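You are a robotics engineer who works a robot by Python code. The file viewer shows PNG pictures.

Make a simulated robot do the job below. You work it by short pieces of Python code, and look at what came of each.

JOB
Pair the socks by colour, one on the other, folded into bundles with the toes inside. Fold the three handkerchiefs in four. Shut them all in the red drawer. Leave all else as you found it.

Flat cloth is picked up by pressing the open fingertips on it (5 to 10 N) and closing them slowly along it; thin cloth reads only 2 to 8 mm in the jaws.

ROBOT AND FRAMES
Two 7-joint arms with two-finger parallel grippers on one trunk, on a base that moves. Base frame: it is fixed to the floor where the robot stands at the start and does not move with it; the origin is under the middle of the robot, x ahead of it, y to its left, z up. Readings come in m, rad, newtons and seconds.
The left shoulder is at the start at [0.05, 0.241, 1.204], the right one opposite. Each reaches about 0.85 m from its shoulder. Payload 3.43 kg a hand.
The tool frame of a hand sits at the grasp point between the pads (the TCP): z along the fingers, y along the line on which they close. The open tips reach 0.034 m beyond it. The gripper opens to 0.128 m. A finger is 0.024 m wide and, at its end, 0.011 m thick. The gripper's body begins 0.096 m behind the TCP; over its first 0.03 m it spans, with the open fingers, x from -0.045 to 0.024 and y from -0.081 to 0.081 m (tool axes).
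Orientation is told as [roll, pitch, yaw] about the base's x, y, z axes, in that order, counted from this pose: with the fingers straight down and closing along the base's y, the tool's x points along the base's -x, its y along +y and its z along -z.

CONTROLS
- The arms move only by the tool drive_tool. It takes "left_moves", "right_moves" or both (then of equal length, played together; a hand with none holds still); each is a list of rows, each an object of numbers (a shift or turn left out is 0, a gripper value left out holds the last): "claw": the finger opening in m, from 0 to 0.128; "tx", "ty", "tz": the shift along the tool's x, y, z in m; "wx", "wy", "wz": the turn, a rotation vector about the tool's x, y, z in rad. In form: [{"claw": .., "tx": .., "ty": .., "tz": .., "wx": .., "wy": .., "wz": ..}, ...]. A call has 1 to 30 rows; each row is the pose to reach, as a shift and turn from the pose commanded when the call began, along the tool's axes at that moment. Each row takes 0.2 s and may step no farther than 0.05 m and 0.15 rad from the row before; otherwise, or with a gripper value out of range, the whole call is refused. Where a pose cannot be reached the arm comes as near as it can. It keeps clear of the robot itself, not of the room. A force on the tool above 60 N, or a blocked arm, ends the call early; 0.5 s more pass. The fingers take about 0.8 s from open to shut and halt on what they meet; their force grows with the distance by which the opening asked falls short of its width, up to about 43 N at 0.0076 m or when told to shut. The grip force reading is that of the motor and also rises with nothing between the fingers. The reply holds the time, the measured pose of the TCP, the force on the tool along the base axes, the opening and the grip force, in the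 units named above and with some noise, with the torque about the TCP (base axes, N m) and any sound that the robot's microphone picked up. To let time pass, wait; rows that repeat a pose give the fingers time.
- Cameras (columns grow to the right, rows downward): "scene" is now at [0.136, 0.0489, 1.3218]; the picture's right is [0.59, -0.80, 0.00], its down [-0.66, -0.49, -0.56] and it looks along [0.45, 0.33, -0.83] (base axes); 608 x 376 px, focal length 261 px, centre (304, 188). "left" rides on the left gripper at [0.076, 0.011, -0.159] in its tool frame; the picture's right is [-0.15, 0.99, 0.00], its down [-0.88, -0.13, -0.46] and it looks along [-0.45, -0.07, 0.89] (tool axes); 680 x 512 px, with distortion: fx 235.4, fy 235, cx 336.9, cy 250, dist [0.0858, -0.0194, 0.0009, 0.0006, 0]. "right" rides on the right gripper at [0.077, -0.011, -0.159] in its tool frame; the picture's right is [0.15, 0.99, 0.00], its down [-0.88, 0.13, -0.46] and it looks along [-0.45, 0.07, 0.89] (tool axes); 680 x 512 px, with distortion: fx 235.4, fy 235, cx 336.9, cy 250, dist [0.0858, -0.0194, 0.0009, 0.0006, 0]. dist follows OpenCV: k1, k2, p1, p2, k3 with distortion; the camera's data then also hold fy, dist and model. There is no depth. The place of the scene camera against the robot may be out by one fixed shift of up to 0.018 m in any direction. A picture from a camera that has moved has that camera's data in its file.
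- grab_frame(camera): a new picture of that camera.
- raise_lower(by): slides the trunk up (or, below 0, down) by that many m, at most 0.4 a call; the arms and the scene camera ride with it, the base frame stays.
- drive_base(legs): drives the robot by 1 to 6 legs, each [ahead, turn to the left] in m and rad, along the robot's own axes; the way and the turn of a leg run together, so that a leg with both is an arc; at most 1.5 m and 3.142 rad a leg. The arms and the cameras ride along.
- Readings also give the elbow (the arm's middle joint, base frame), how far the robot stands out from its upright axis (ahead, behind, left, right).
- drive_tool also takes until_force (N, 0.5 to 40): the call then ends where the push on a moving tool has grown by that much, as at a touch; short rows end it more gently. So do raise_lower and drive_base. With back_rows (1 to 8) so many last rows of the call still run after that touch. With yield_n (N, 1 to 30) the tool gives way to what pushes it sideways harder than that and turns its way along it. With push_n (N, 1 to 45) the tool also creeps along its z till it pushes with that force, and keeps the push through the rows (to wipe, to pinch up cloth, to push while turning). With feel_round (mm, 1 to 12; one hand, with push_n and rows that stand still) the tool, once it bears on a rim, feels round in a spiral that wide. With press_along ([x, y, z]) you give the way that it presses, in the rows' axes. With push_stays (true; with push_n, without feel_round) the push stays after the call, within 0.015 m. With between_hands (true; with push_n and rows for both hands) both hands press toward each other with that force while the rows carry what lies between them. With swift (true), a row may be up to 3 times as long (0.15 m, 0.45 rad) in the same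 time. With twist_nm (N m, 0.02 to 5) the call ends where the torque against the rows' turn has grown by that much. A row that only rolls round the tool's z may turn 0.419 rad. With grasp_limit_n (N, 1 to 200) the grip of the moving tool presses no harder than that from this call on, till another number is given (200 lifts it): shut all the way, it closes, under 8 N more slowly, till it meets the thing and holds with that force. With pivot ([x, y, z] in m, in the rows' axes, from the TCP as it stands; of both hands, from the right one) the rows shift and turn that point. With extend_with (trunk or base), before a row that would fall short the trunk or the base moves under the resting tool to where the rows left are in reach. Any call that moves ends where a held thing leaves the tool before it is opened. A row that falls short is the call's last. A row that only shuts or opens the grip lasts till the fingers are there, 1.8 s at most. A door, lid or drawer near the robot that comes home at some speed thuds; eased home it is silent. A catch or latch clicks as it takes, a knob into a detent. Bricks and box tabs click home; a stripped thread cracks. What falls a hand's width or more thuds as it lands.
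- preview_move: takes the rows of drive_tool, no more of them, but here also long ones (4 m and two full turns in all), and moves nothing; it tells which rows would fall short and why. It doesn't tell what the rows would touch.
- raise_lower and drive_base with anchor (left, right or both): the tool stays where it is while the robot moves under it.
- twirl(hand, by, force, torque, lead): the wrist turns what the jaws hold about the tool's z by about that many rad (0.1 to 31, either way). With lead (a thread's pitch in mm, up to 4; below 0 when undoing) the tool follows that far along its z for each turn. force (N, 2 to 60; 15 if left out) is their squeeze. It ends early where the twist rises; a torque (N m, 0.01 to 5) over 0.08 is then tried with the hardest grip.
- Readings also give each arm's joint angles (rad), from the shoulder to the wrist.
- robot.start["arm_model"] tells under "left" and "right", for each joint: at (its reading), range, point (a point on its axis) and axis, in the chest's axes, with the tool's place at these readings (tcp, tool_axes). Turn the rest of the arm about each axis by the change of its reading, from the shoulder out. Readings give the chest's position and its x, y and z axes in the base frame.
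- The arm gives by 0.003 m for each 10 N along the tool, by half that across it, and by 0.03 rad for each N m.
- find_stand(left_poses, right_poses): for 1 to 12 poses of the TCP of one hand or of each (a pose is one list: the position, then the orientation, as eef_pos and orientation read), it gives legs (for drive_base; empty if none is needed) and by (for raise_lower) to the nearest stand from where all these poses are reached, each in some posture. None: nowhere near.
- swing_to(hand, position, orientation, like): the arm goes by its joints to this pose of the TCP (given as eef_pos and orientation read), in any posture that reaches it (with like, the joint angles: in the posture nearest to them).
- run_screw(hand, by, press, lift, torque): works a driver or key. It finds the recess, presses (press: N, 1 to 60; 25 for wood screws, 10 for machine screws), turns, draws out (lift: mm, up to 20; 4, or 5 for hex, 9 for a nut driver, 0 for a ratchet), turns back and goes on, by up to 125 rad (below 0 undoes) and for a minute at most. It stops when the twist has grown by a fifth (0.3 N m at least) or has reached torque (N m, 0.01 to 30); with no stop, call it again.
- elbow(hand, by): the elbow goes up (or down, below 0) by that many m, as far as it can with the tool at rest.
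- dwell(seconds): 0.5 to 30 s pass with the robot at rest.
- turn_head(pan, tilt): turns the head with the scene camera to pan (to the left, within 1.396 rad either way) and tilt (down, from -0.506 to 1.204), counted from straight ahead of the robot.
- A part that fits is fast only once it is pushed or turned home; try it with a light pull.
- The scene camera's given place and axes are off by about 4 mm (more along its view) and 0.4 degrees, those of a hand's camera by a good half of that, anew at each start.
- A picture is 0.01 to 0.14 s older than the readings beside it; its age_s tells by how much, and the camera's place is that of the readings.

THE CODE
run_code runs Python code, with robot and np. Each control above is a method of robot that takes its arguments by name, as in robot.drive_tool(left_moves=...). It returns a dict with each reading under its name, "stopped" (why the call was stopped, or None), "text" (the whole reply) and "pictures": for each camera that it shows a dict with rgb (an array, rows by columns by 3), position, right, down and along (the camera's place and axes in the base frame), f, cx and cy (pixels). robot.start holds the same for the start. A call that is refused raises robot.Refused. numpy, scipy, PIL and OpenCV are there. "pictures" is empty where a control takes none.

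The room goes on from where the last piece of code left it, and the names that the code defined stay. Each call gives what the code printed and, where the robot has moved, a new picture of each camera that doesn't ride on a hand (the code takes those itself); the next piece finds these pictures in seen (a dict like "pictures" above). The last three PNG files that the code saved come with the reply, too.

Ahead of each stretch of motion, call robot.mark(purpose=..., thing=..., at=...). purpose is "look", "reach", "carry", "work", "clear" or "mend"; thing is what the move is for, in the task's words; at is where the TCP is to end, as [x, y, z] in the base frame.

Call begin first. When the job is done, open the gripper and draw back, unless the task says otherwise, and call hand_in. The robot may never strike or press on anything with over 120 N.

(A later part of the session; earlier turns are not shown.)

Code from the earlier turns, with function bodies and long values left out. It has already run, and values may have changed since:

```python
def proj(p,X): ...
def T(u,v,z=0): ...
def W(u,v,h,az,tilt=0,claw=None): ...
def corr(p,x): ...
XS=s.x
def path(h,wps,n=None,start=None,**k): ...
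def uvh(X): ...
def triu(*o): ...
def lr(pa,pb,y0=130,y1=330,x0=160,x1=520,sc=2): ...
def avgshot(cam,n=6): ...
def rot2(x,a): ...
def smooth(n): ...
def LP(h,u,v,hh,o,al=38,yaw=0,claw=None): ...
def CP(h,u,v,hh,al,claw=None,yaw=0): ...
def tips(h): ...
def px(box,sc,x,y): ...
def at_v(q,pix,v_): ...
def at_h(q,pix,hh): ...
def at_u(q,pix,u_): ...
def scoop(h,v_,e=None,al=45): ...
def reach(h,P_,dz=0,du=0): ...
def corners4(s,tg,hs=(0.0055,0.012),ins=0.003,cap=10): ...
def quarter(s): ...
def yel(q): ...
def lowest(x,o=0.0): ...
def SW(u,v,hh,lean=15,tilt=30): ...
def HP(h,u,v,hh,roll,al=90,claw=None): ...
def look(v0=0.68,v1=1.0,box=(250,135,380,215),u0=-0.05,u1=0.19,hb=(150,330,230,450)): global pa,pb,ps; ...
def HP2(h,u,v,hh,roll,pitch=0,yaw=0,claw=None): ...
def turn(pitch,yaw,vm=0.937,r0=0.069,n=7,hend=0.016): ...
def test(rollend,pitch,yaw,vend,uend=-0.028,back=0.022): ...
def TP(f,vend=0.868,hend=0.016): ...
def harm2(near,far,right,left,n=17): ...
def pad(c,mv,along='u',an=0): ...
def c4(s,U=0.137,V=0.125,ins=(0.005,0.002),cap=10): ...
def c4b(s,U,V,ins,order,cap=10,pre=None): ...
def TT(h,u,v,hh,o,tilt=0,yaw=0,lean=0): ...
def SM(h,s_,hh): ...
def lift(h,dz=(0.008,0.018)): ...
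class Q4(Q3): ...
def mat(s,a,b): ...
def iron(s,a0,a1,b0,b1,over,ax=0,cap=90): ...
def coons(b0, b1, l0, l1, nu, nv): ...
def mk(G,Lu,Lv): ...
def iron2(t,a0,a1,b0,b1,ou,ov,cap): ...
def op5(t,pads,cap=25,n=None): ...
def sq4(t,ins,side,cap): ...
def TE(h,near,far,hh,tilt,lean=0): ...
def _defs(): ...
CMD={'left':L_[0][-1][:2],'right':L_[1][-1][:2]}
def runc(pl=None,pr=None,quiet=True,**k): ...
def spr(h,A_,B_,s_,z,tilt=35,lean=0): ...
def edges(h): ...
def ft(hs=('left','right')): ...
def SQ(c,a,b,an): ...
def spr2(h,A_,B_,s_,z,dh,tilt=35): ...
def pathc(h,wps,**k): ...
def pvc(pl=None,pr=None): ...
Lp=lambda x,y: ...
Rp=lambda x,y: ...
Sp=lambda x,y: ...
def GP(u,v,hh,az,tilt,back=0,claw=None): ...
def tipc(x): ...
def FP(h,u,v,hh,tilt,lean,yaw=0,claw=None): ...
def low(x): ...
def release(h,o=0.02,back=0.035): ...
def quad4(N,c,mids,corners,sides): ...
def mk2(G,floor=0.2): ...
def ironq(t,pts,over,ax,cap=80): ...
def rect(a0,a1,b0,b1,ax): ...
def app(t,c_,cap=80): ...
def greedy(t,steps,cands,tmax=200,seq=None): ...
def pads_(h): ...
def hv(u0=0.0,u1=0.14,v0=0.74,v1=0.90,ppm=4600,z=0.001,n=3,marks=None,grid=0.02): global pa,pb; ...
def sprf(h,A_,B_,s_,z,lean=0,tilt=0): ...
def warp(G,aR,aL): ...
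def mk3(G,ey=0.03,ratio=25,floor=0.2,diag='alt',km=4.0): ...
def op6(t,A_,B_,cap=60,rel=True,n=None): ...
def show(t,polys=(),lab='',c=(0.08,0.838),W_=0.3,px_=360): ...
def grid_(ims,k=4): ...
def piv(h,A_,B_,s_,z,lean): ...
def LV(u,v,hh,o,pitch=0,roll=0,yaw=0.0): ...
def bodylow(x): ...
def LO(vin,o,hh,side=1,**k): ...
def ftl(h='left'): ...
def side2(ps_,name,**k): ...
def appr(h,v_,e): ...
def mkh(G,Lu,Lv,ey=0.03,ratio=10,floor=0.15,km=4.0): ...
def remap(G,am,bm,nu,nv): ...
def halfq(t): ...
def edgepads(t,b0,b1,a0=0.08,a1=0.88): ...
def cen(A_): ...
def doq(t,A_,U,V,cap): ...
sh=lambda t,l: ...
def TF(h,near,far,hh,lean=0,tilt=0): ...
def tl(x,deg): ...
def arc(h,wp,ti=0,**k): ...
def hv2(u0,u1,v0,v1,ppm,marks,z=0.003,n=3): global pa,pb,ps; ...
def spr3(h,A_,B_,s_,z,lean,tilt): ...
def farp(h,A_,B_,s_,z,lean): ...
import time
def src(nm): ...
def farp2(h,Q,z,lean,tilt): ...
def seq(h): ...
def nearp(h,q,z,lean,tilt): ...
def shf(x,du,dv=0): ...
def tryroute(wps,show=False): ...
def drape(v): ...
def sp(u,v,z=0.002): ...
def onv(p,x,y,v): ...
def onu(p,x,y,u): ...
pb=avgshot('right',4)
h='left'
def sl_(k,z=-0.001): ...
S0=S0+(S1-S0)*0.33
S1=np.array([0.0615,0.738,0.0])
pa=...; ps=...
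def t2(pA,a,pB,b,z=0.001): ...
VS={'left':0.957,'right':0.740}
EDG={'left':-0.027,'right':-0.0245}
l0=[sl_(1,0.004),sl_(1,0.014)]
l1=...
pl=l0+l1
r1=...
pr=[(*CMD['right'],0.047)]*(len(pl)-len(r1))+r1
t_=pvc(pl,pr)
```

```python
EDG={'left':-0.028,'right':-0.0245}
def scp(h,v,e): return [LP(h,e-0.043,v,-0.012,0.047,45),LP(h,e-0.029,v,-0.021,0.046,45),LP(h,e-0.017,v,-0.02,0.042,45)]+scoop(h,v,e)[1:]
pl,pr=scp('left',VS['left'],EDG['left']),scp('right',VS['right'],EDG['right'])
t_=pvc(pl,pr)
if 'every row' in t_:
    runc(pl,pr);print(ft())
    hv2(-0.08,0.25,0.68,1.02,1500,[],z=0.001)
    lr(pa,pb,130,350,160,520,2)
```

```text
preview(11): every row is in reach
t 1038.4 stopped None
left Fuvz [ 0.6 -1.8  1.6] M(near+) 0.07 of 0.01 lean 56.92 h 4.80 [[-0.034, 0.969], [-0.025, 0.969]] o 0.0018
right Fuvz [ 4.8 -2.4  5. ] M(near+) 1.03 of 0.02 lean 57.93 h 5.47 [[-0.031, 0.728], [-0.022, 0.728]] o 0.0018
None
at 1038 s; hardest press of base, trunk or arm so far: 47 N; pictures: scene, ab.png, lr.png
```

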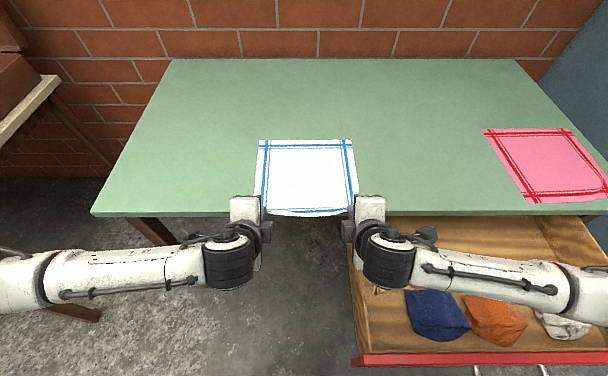

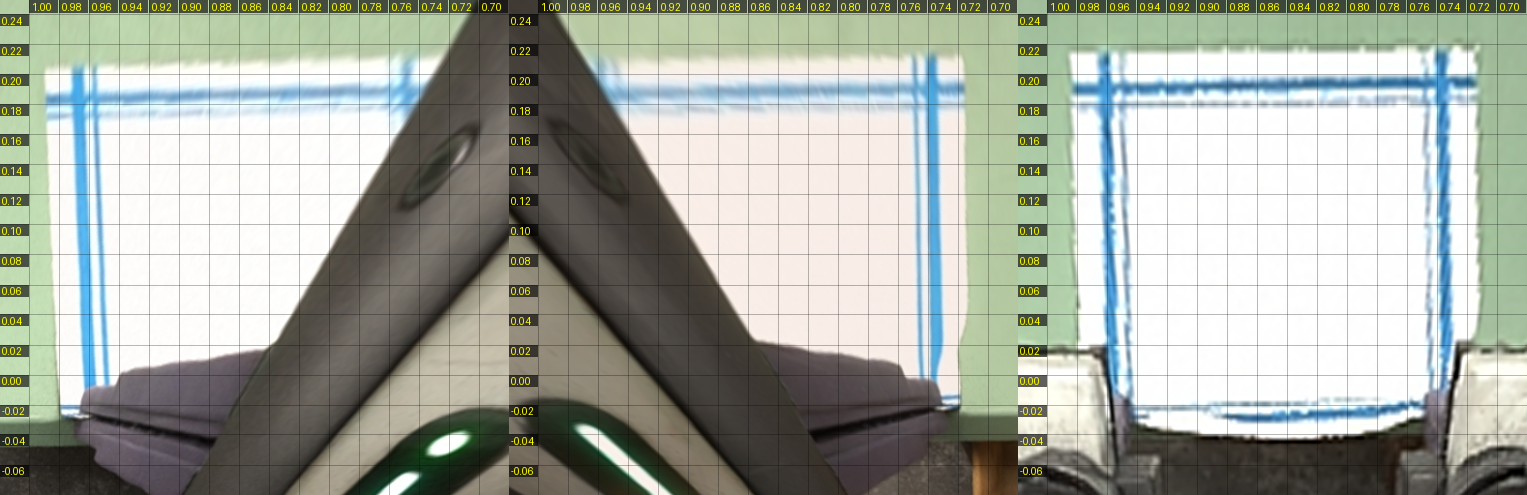

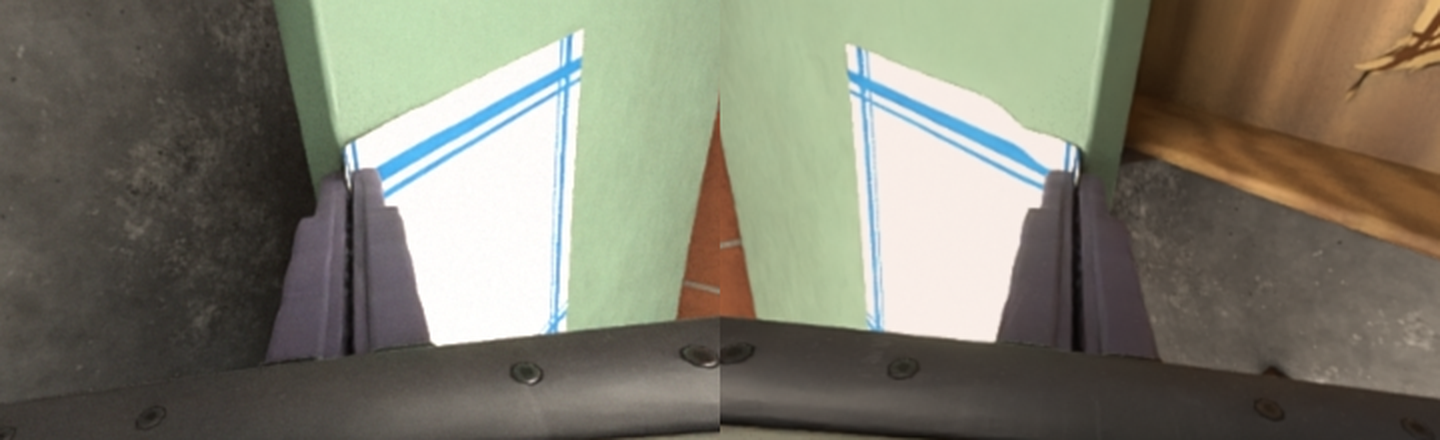

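```python
for uu,ll in((0.11,0),(0.125,0),(0.135,0),(0.145,0),(0.145,4)):
    print(uu,ll,end=' ')
    f_=lambda h:[CP(h,-0.05,VS[h],0.10,30,0),CP(h,0.05,VS[h],0.085,14,0),CP(h,uu,VS[h],0.008,ll,0),CP(h,uu+0.015,VS[h],0.008,ll,0.03),CP(h,uu+0.015,VS[h],0.04,ll,0.03)]
    pvc(f_('left'),f_('right'))
```

```text
0.11 0 preview(5): every row is in reach
0.125 0 preview(5): left hand would fall short: row 4 (row 4: the arm is stretched; short by 0.01 m and 0.0 rad; the last pose is in reach with the trunk moved by -0.05 m; with extend_with the robot looks for a place from which the rows are in reach)
right hand would fall short: row 4, 5 (row 4: the arm is stretched; short by 0.011 m and 0.0 rad; the last pose is in reach with the trunk moved by -0.05 m; with extend_with the robot looks for a place from which the rows are in reach)
0.135 0 preview(5): left hand would fall short: row 3, 4, 5 (row 3: the arm is stretched; short by 0.004 m and 0.0 rad; the last pose is in reach with the trunk moved by -0.1 m; with extend_with the robot looks for a place from which the rows are in reach)
right hand would fall short: row 3, 4, 5 (row 3: the arm is stretched; short by 0.005 m and 0.0 rad; no clear posture reaches the last pose from here; it does with the base 0.1 m ahead and 0.0 to the left; it does with the tool turned by [0.017, -0.262, 0.0] rad about the base axes; with extend_with the robot looks for a place from which the rows are in reach)
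0.145 0 preview(5): left hand would fall short: row 3, 4, 5 (row 3: the arm is stretched; short by 0.011 m and 0.017 rad; no clear posture reaches the last pose from here; it does with the base 0.1 m ahead and 0.0 to the left; it does with the tool turned by [0.035, -0.524, 0.0] rad about the base axes; with extend_with the robot looks for a place from which the rows are in reach)
right hand would fall short: row 3, 4, 5 (row 3: the arm is stretched; short by 0.012 m and 0.017 rad; no clear posture reaches the last pose from here; it does with the base 0.1 m ahead and 0.0 to the left; it does with the tool turned by [0.035, -0.524, 0.0] rad about the base axes; with extend_with the robot looks for a place from which the rows are in reach)
0.145 4 preview(5): left hand would fall short: row 4, 5 (row 4: joint 4 at its end (1 is at the shoulder); short by 0.011 m and 0.0 rad; the last pose is in reach with the trunk moved by -0.05 m; with extend_with the robot looks for a place from which the rows are in reach)
right hand would fall short: row 4, 5 (row 4: the arm is stretched; short by 0.013 m and 0.0 rad; the last pose is in reach with the trunk moved by -0.05 m; with extend_with the robot looks for a place from which the rows are in reach)
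at 1038 s; hardest press of base, trunk or arm so far: 47 N; pictures: scene
```

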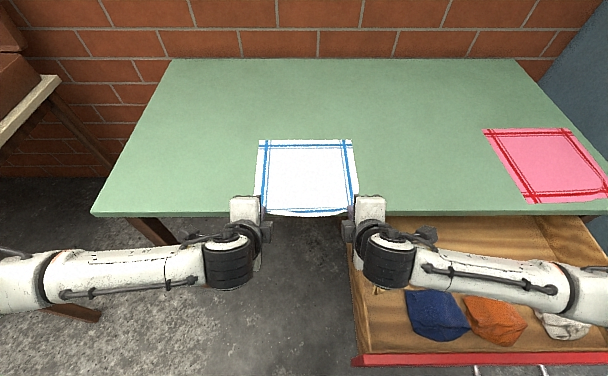

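```python
def lift_(h): return path(h,[CP(h,-0.042,VS[h],0.035,44,0),CP(h,-0.056,VS[h],0.07,37,0),CP(h,-0.06,VS[h],0.10,28,0)],start=CMD[h],claw0=0,n=9)
pl,pr=lift_('left'),lift_('right')
t_=pvc(pl,pr)
if 'every row' in t_:
    robot.mark(purpose='work',thing='white handkerchief',at=[float(x) for x in CP('left',0.11,VS['left'],0.008,0,0)[0]])
    runc(pl,pr);print(ft())
    hv2(-0.08,0.25,0.68,1.02,1500,[],z=0.001)
    lr(pa,pb,100,350,160,520,2)
```

```text
preview(9): every row is in reach
t 1040.7 stopped None
left Fuvz [ 1.5 -1.2 -0.6] M(near+) -0.04 of -0.00 lean 30.47 h 99.98 [[-0.066, 0.969], [-0.054, 0.969]] o 0.0018
right Fuvz [3.2 0.2 1.7] M(near+) 0.59 of 0.01 lean 30.70 h 99.73 [[-0.065, 0.728], [-0.054, 0.728]] o 0.0018
None
at 1042 s; hardest press of base, trunk or arm so far: 47 N; pictures: scene, ab.png, lr.png
```

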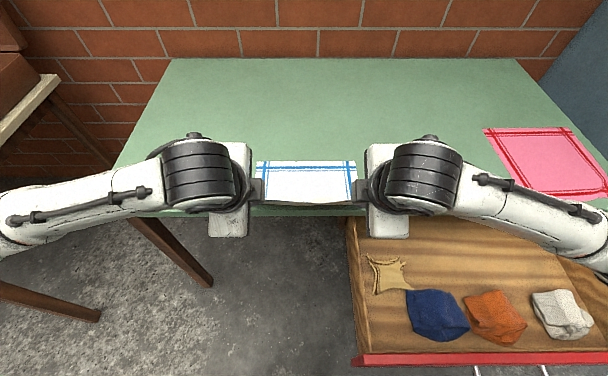

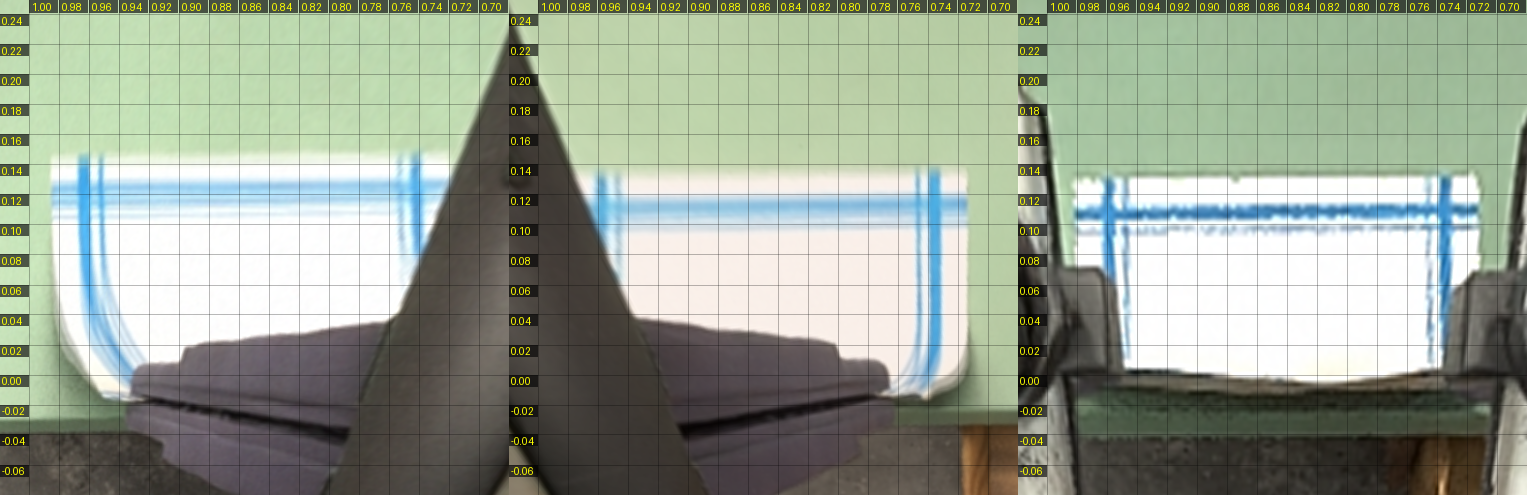

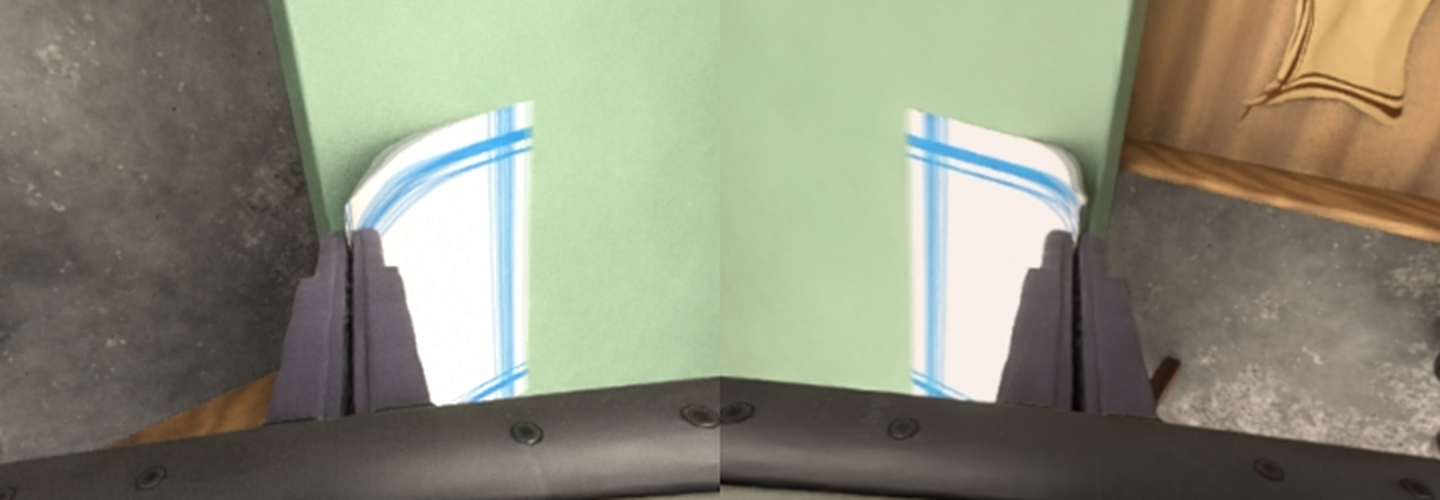

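```python
hv2(-0.08,0.2,0.68,1.02,1500,[],z=0.001,n=1)
lr(pa,pb,100,350,160,520,2)
```

```text
at 1042 s; hardest press of base, trunk or arm so far: 47 N; pictures: ab.png, lr.png
```

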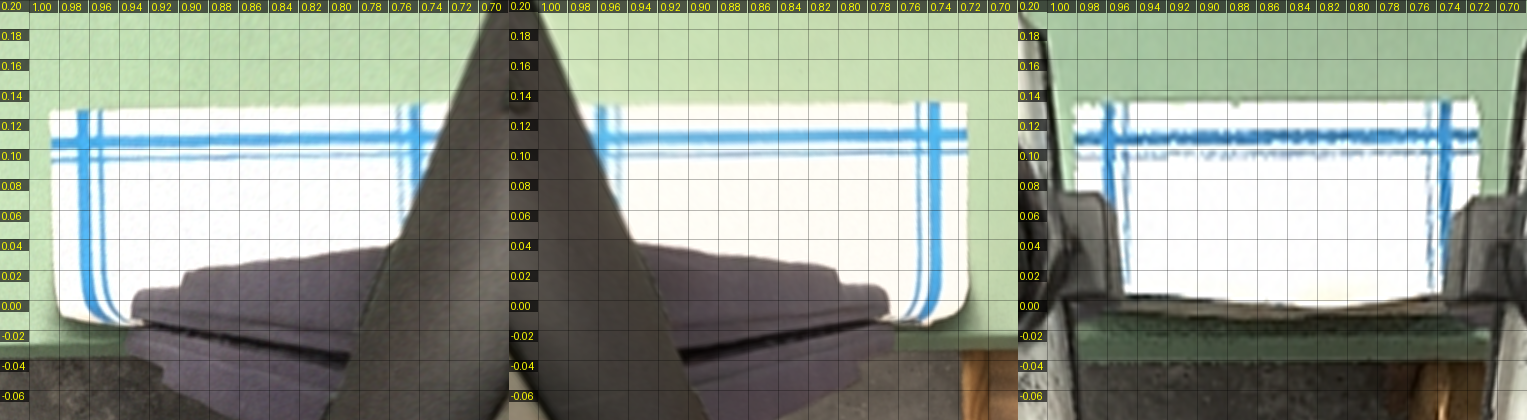

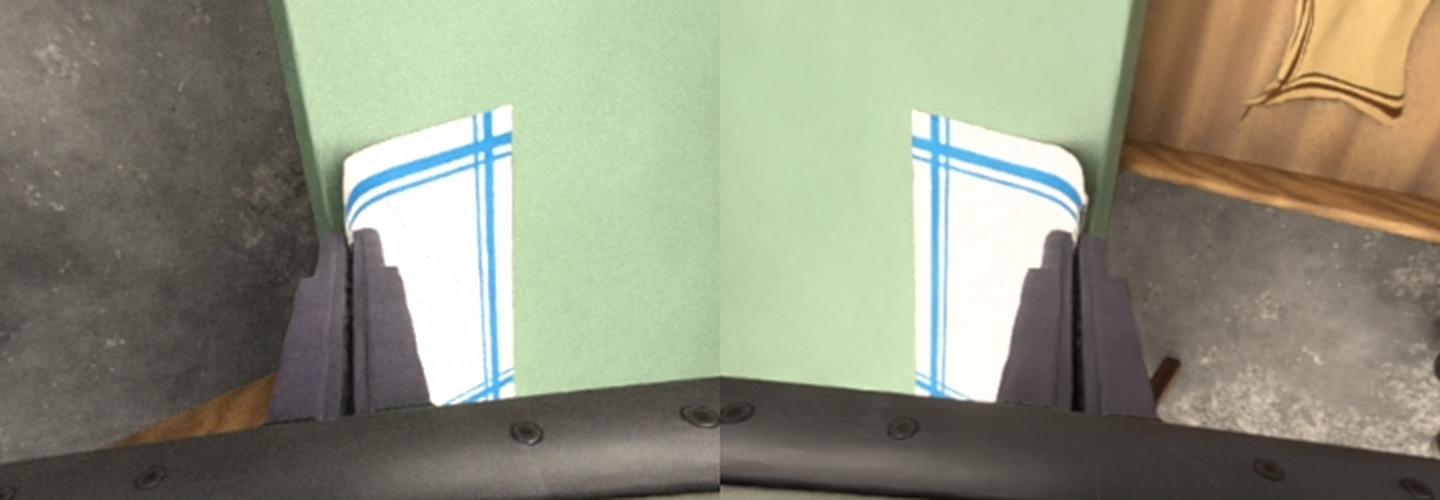

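```python
TG={'left':(0.102,0.958),'right':(0.107,0.739)}
wp=[(-0.02,0.103,22,0.2),(0.025,0.094,15,0.45),(0.063,0.066,8,0.7),(0.09,0.034,3,0.9),(0.102,0.017,0,1)]
pl,pr=arc('left',wp,n=13),arc('right',wp,n=13)
t_=pvc(pl,pr)
if 'every row' in t_:
    runc(pl,pr);print(ft());time.sleep(1)
    hv2(-0.04,0.18,0.68,1.02,1500,[],z=0.001,n=1)
    lr(pa,pb,130,330,160,520,2)
```

```text
preview(13): every row is in reach
t 1044.9 stopped None
left Fuvz [-0.1 -0.9  2. ] M(near+) -0.32 of 0.01 lean 0.27 h 17.44 [[0.096, 0.97], [0.108, 0.97]] o 0.0018
right Fuvz [ 5.1 -1.   0.6] M(near+) 1.09 of 0.00 lean 0.40 h 17.77 [[0.101, 0.727], [0.114, 0.727]] o 0.0018
None
at 1045 s; hardest press of base, trunk or arm so far: 47 N; pictures: scene, ab.png, lr.png
```

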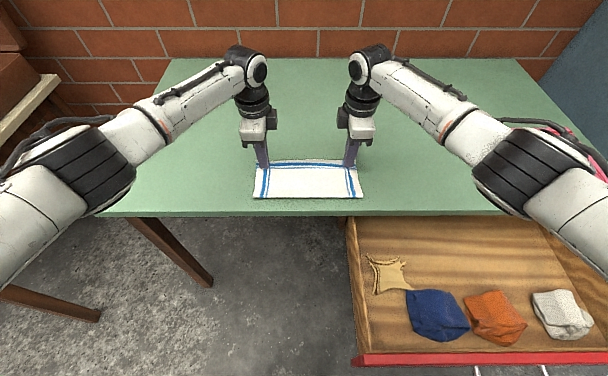

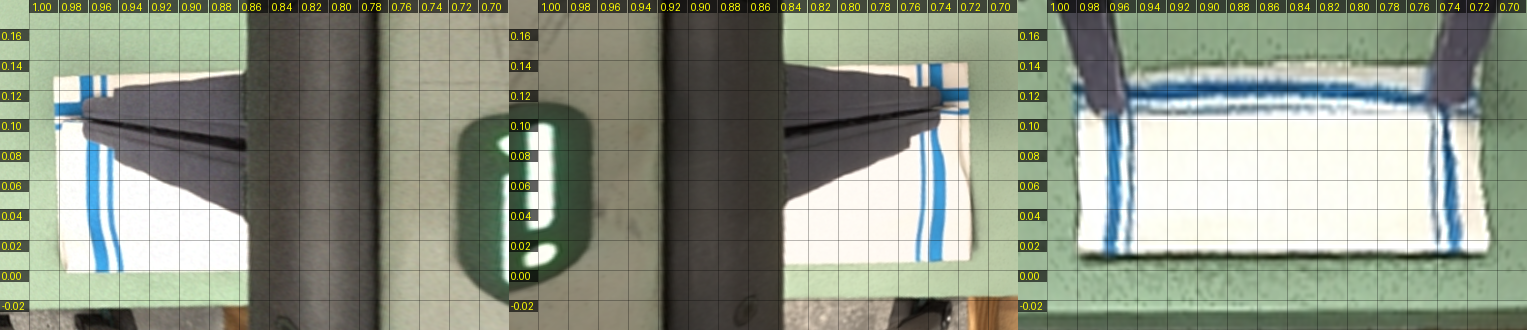

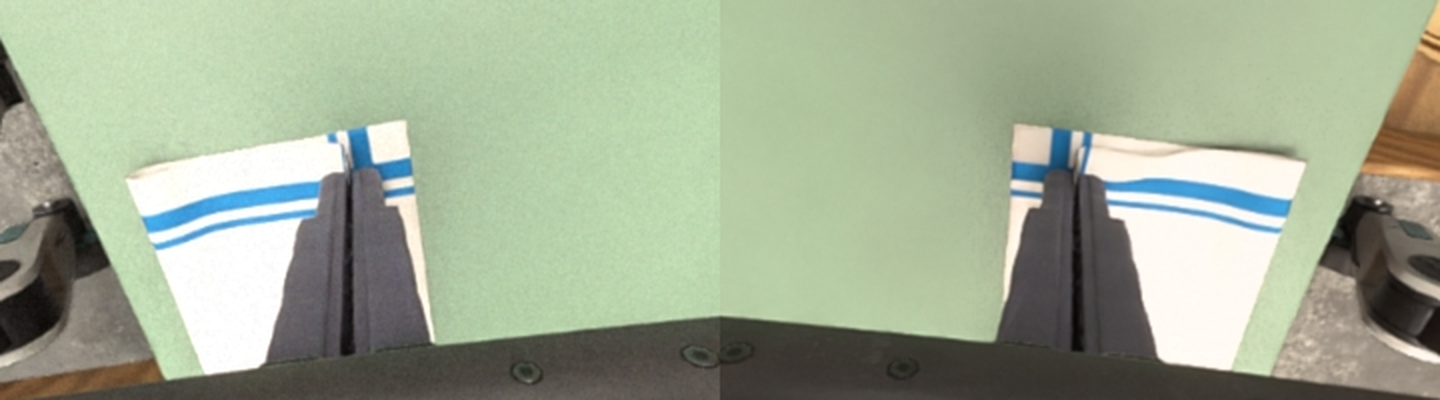

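```python
TG={'left':(0.105,0.9585),'right':(0.115,0.738)}
def lay(h,u0,ti=0):
    u,v=TG[h]
    o=[CP(h,(u0+u)/2,v,0.0115,0,0),CP(h,u,v,0.0065,0,0),CP(h,u+0.006,v,0.0065,0.5,0.012),CP(h,u+0.014,v,0.0065,1,0.028),CP(h,u+0.015,v,0.0065,1,0.03),CP(h,u+0.015,v,0.016,2,0.03),CP(h,u+0.012,v,0.035,3,0.03)]
    return [tl(x,ti) for x in o]
pl,pr=lay('left',0.102),lay('right',0.107)
t_=pvc(pl,pr)
if 'every row' in t_:
    runc(pl,pr);print(ft());time.sleep(1)
    hv2(-0.04,0.18,0.68,1.02,1500,[],z=0.002,n=1)
    lr(pa,pb,130,330,160,520,2)
```

```text
preview(7): every row is in reach
t 1047.5 stopped None
left Fuvz [ 1.7 -0.2  0.7] M(near+) 0.16 of 0.01 lean 3.09 h 35.05 [[0.097, 0.971], [0.137, 0.971]] o 0.0295
right Fuvz [2.5 0.6 2.9] M(near+) 0.43 of 0.06 lean 2.81 h 35.12 [[0.106, 0.726], [0.148, 0.726]] o 0.0306
None
at 1048 s; hardest press of base, trunk or arm so far: 47 N; pictures: scene, ab.png, lr.png
```

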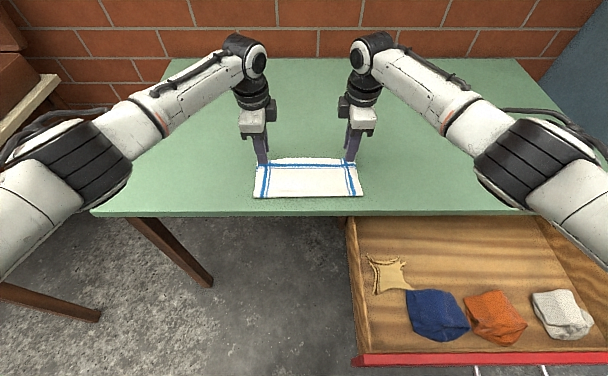

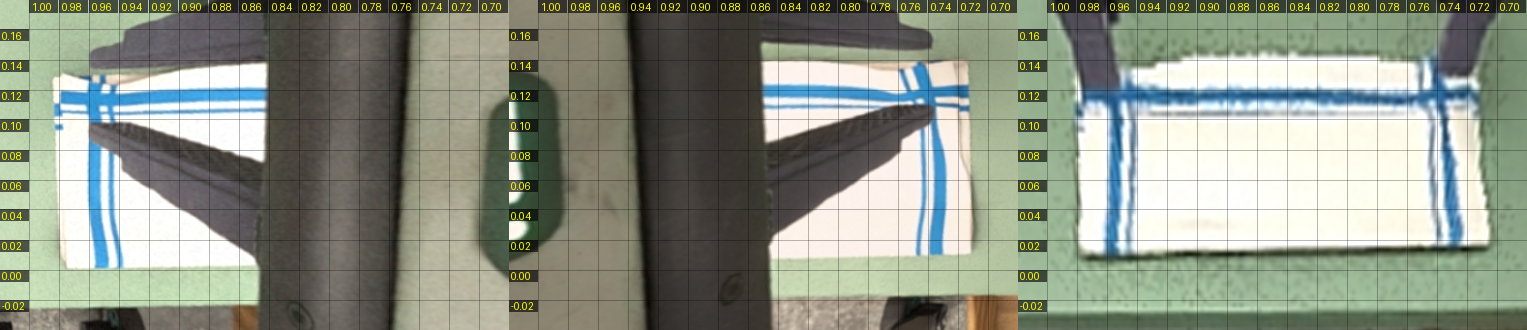

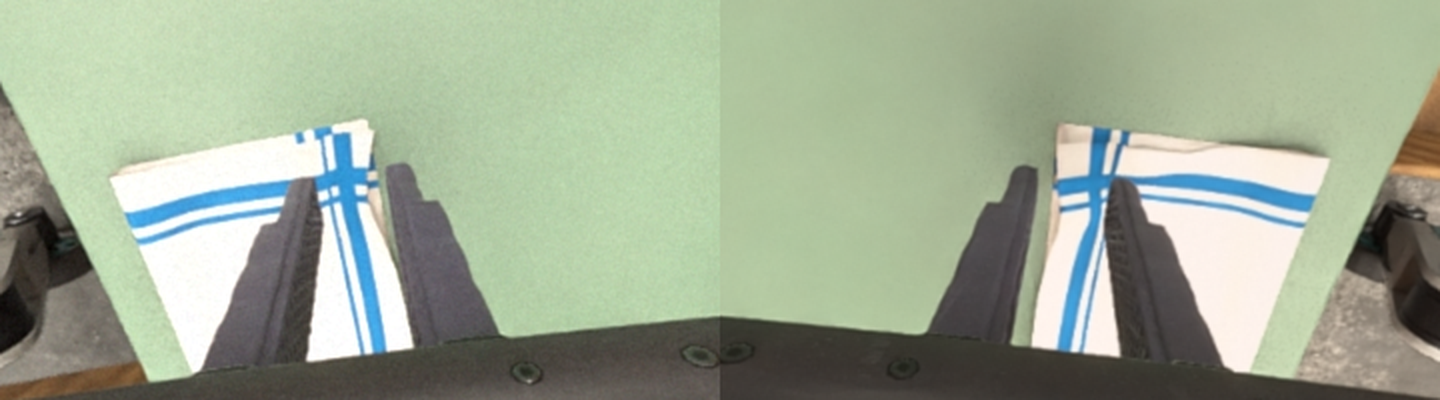

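```python
C1=np.array([0.071,0.847]);C2=np.array([0.086,0.847]);AZ0=-178
def rot_(k,z=0.0):
    c=C1+(C2-C1)*k+np.array([0.022,0.012])*np.sin(np.pi*k**0.9)
    return W(c[0],c[1],z,AZ0+(-90-AZ0)*k,0,0.125)
l1=path('left',[W(0.095,0.93,0.04,-115,0,0.06),rot_(0,0.025),rot_(0,0.008)],start=CMD['left'],claw0=0.03,n=16)
r1=path('right',[TT('right',0.07,0.69,0.045,0.04,0,0,6),TT('right',-0.03,0.63,0.045,0.047,0,0,18)],start=CMD['right'],claw0=0.03,n=8)
r1+=[r1[-1]]*(len(l1)-len(r1))
t_=pvc(l1+[rot_(k) for k in(0,0.2,0.4,0.6,0.8,1)],r1+[r1[-1]]*6)
for k in np.linspace(0,1,11):
    th=np.radians(2+88*k);c=uvh(rot_(k)[0]);print(round(k,1),c[:2],round(c[0]-0.134*np.sin(th)-0.064*np.cos(th),3))
```

```text
preview(22): left hand would fall short: row 20, 21 (row 20: the arm would meet the robot's body; short by 0.003 m and 0.209 rad; another posture of the arm reaches the last pose; with extend_with the robot looks for a place from which the rows are in reach)
0.0 [0.071 0.847] 0.002
0.1 [0.081 0.852] -0.007
0.2 [0.089 0.855] -0.016
0.3 [0.095 0.857] -0.025
0.4 [0.099 0.859] -0.033
0.5 [0.1   0.859] -0.041
0.6 [0.1   0.858] -0.046
0.7 [0.098 0.856] -0.05
0.8 [0.095 0.853] -0.052
0.9 [0.091 0.85 ] -0.051
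1.0 [0.086 0.847] -0.048
at 1048 s; hardest press of base, trunk or arm so far: 47 N; pictures: scene
```

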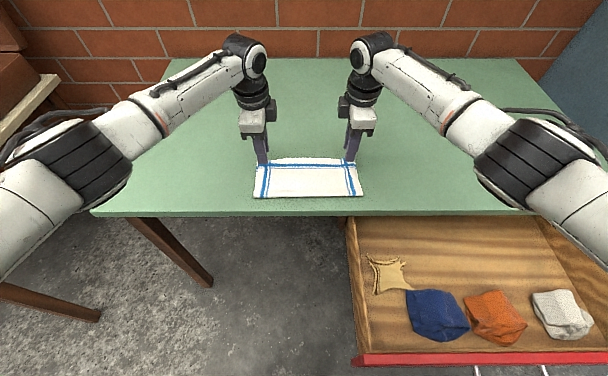

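```python
def rot_(k,z=0.0,off=0.015):
    c=C1+(C2-C1)*k+np.array([0.021,0.012])*np.sin(np.pi*k**0.9);th=np.radians(AZ0+180+(-90-AZ0)*k)
    c=c+off*np.array([-np.sin(th),np.cos(th)])
    return W(c[0],c[1],z,AZ0+(-90-AZ0)*k,0,0.125)
l1=path('left',[W(0.095,0.93,0.04,-115,0,0.06),rot_(0,0.025),rot_(0,0.008)],start=CMD['left'],claw0=0.03,n=16)
r1=path('right',[TT('right',0.07,0.69,0.045,0.04,0,0,6),TT('right',-0.03,0.63,0.045,0.047,0,0,18)],start=CMD['right'],claw0=0.03,n=8)
r1+=[r1[-1]]*(len(l1)-len(r1))
t_=pvc(l1+[rot_(k) for k in np.linspace(0,1,11)],r1+[r1[-1]]*11)
if 'every row' in t_:
    l1+=[rot_(0,0.003),rot_(0,0.0),rot_(0,0.0)];r1+=[r1[-1]]*3
    robot.mark(purpose='reach',thing='white handkerchief',at=[float(x) for x in l1[-1][0]])
    runc(l1,r1);print(ft())
    ps=corr(avgshot('scene',4),XS);pa=avgshot('left',3)
    side2([pa,ps],'w.png',u0=-0.06,u1=0.2,v0=0.68,v1=1.02,ppm=2000,z=0.002,grid=0.02)
```

```text
preview(27): every row is in reach
t 1051.4 stopped None
left Fuvz [ 1.3 -0.9  5.8] M(near+) 0.49 of 0.39 lean 0.00 h 1.56 [[0.08, 0.93], [0.085, 0.795]] o 0.1246
right Fuvz [2.3 1.4 4.7] M(near+) 0.84 of 0.13 lean 18.74 h 54.21 [[-0.057, 0.618], [-0.003, 0.618]] o 0.0454
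None
at 1052 s; hardest press of base, trunk or arm so far: 47 N; pictures: scene, w.png
```

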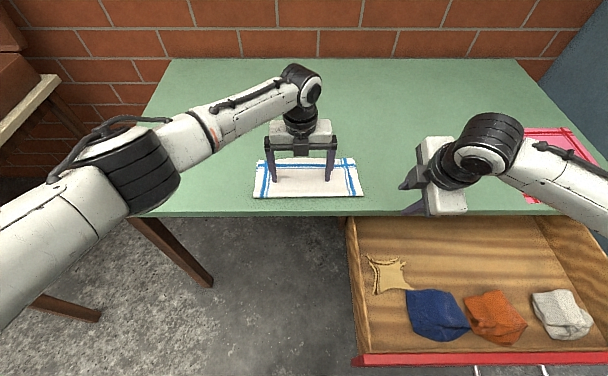

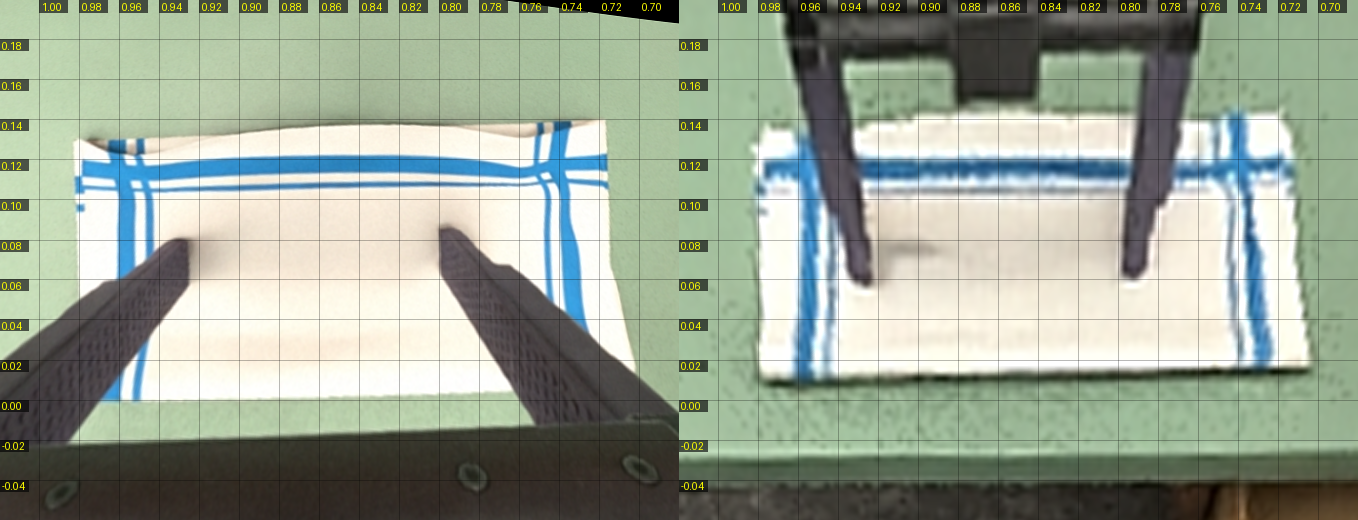

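```python
pl=[rot_(k) for k in(0.015,0.055,0.12,0.19,0.26,0.33,0.38,0.40)]
robot.mark(purpose='work',thing='white handkerchief',at=[float(x) for x in rot_(1)[0]])
runc(pl);print(ft())
ps=corr(avgshot('scene',4),XS);pa=avgshot('left',2)
side2([pa,ps],'w.png',u0=-0.08,u1=0.26,v0=0.68,v1=1.02,ppm=2000,z=0.002,grid=0.02)
```

```text
t 1053.4 stopped None
left Fuvz [1.7 0.6 4.4] M(near+) 0.11 of 0.30 lean 0.00 h 1.55 [[0.058, 0.932], [0.139, 0.824]] o 0.1246
right Fuvz [2.3 1.5 4.7] M(near+) 0.90 of 0.13 lean 18.74 h 54.21 [[-0.057, 0.618], [-0.003, 0.618]] o 0.0454
None
at 1054 s; hardest press of base, trunk or arm so far: 47 N; pictures: scene, w.png
```

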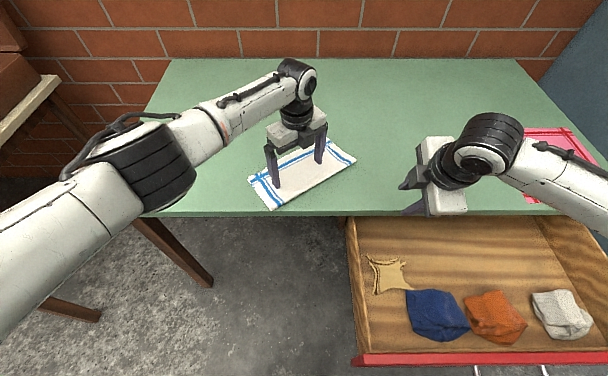

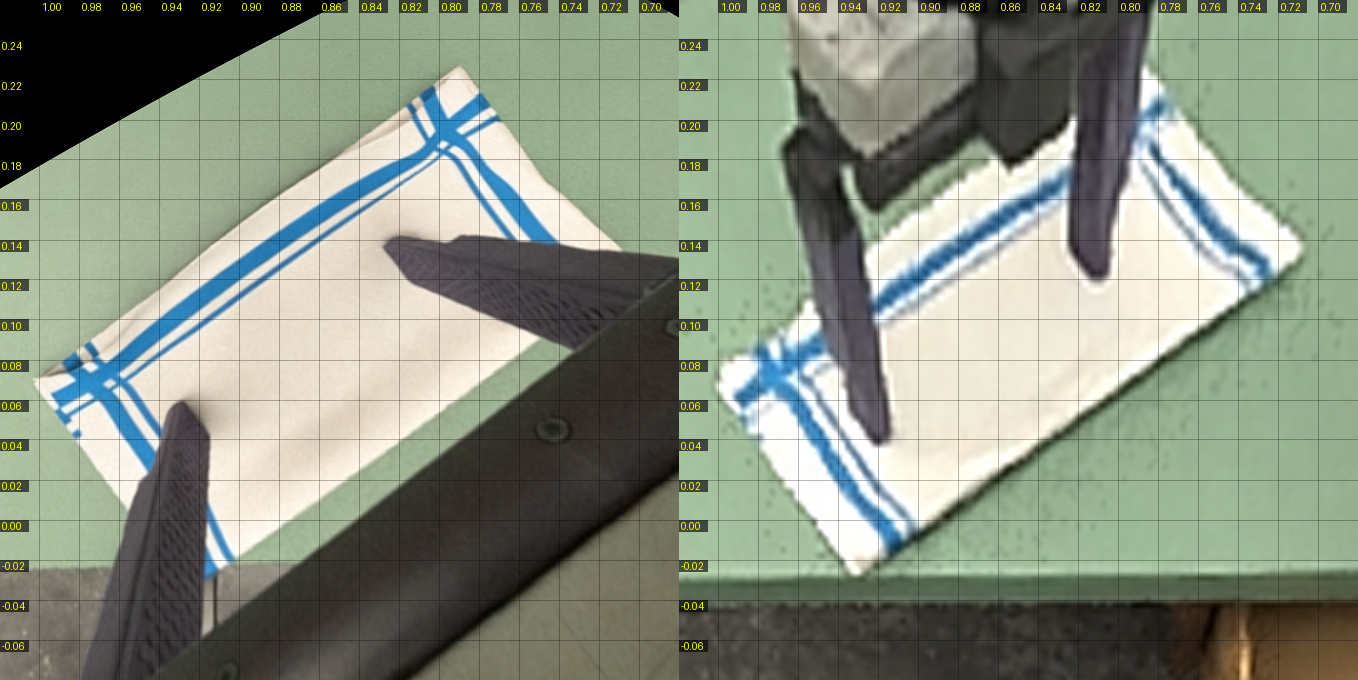

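```python
pl=[rot_(k) for k in(0.42,0.47,0.54,0.61,0.68,0.75,0.82,0.89,0.95,0.985,1)]
runc(pl);print(ft())
ps=corr(avgshot('scene',4),XS);pa=avgshot('left',2)
side2([pa,ps],'w.png',u0=-0.08,u1=0.26,v0=0.72,v1=0.98,ppm=2400,z=0.002,grid=0.02)
```

```text
t 1056.0 stopped None
left Fuvz [-0.8  1.   3.4] M(near+) -0.45 of 0.23 lean 0.00 h 1.60 [[0.003, 0.859], [0.139, 0.859]] o 0.1246
right Fuvz [2.7 1.3 3. ] M(near+) 0.77 of 0.08 lean 18.74 h 54.10 [[-0.057, 0.618], [-0.003, 0.618]] o 0.0454
None
at 1056 s; hardest press of base, trunk or arm so far: 47 N; pictures: scene, w.png
```

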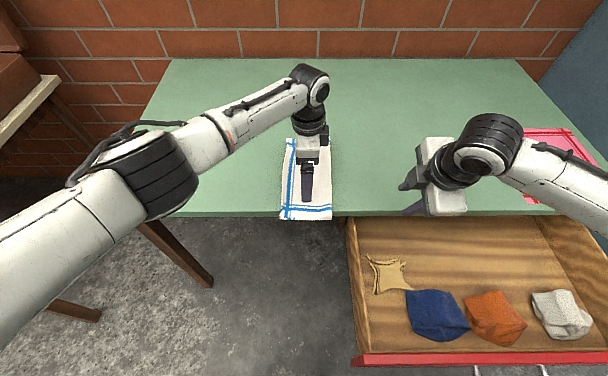

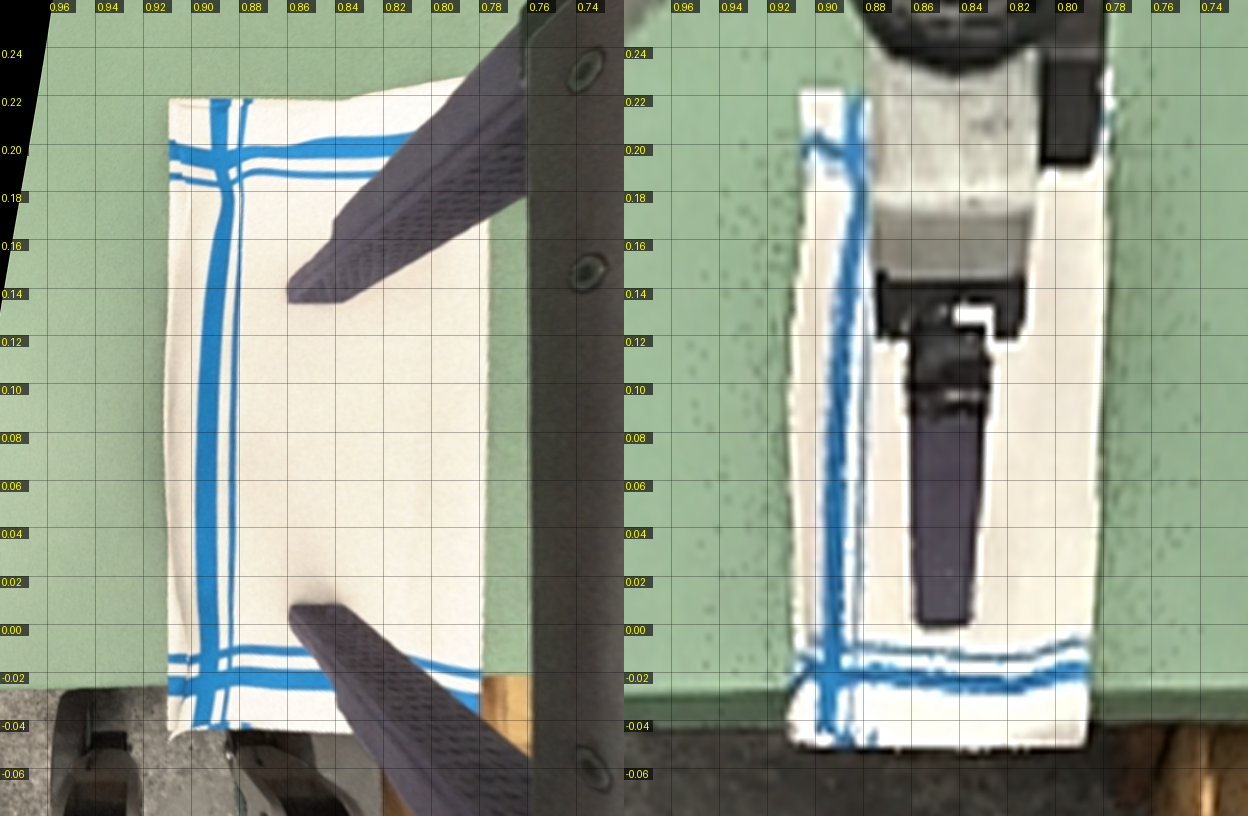

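```python
VS={'left':0.894,'right':0.797};EDG={'left':-0.027,'right':-0.0255};TO=6.5
l0=[rot_(1,0.005),rot_(1,0.016)]
l1=path('left',[TT('left',0.055,0.865,0.035,0.11,1,0,3),tl(TT('left',-0.005,0.895,0.05,0.06,0,0,20),5),tl(LP('left',-0.072,VS['left'],0.022,0.047,38),TO),tl(LP('left',EDG['left']-0.048,VS['left'],0.002,0.047,45),TO)],start=l0[-1][:2],claw0=0.125,n=12)
pl=l0+l1
r1=path('right',[tl(LP('right',-0.075,0.74,0.03,0.047,33),TO),tl(LP('right',EDG['right']-0.048,VS['right'],0.002,0.047,45),TO)],start=CMD['right'],claw0=0.047,n=9)
pr=[(*CMD['right'],0.047)]*(len(pl)-len(r1))+r1
sl2=[tl(x,TO) for x in scp('left',VS['left'],EDG['left'])];sr2=[tl(x,TO) for x in scp('right',VS['right'],EDG['right'])]
t_=pvc(pl+sl2,pr+sr2)
if 'every row' in t_:
    robot.mark(purpose='reach',thing='white handkerchief',at=[float(x) for x in sl2[-1][0]])
    runc(pl,pr);print(ft())
    hv2(-0.08,0.25,0.74,0.96,2000,[],z=0.002)
    lr(pa,pb,130,350,160,520,2)
```

```text
preview(25): every row is in reach
t 1059.3 stopped None
left Fuvz [1.6 1.2 2. ] M(near+) 0.31 of 0.04 lean 56.86 h 17.55 [[-0.078, 0.906], [-0.037, 0.906]] o 0.0464
right Fuvz [0.4 2.  3.2] M(near+) 0.43 of 0.06 lean 57.15 h 18.14 [[-0.076, 0.785], [-0.036, 0.785]] o 0.0454
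None
at 1059 s; hardest press of base, trunk or arm so far: 47 N; pictures: scene, ab.png, lr.png
```

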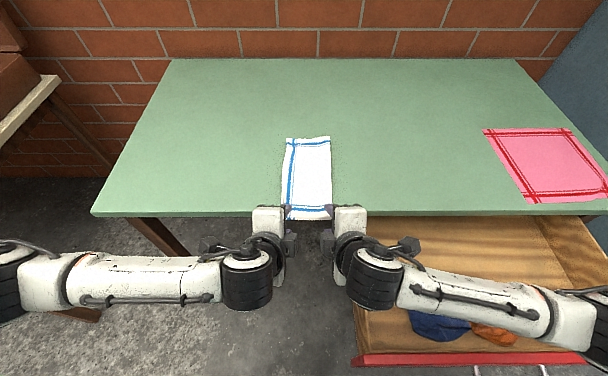

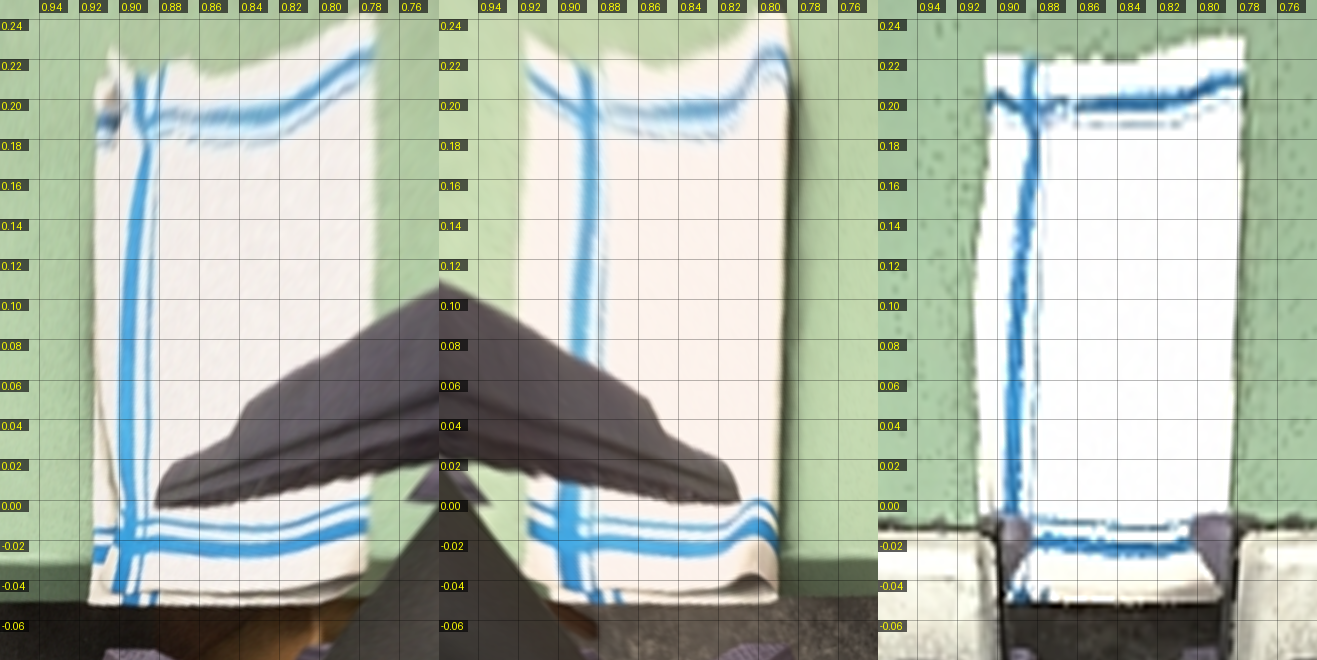

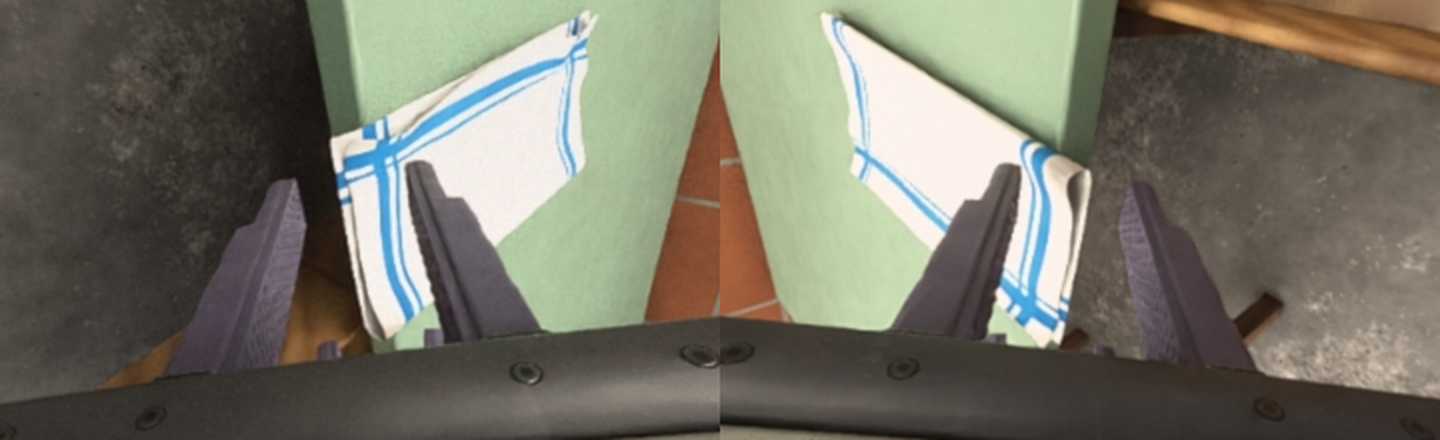

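```python
VS['right']=0.80
sr2=[tl(x,TO) for x in scp('right',VS['right'],EDG['right'])]
t_=pvc(sl2,sr2)
if 'every row' in t_:
    runc(sl2,sr2);print(ft())
    hv2(-0.08,0.25,0.74,0.96,2000,[],z=0.002,n=1)
    lr(pa,pb,130,300,220,460,3)
```

```text
preview(11): every row is in reach
t 1062.3 stopped None
left Fuvz [ 0.7 -0.9  3. ] M(near+) 0.18 of 0.01 lean 57.68 h 4.72 [[-0.032, 0.906], [-0.023, 0.906]] o 0.0018
right Fuvz [2.3 0.  4. ] M(near+) 0.71 of 0.02 lean 57.11 h 4.44 [[-0.03, 0.788], [-0.021, 0.788]] o 0.0018
None
at 1062 s; hardest press of base, trunk or arm so far: 47 N; pictures: scene, ab.png, lr.png
```

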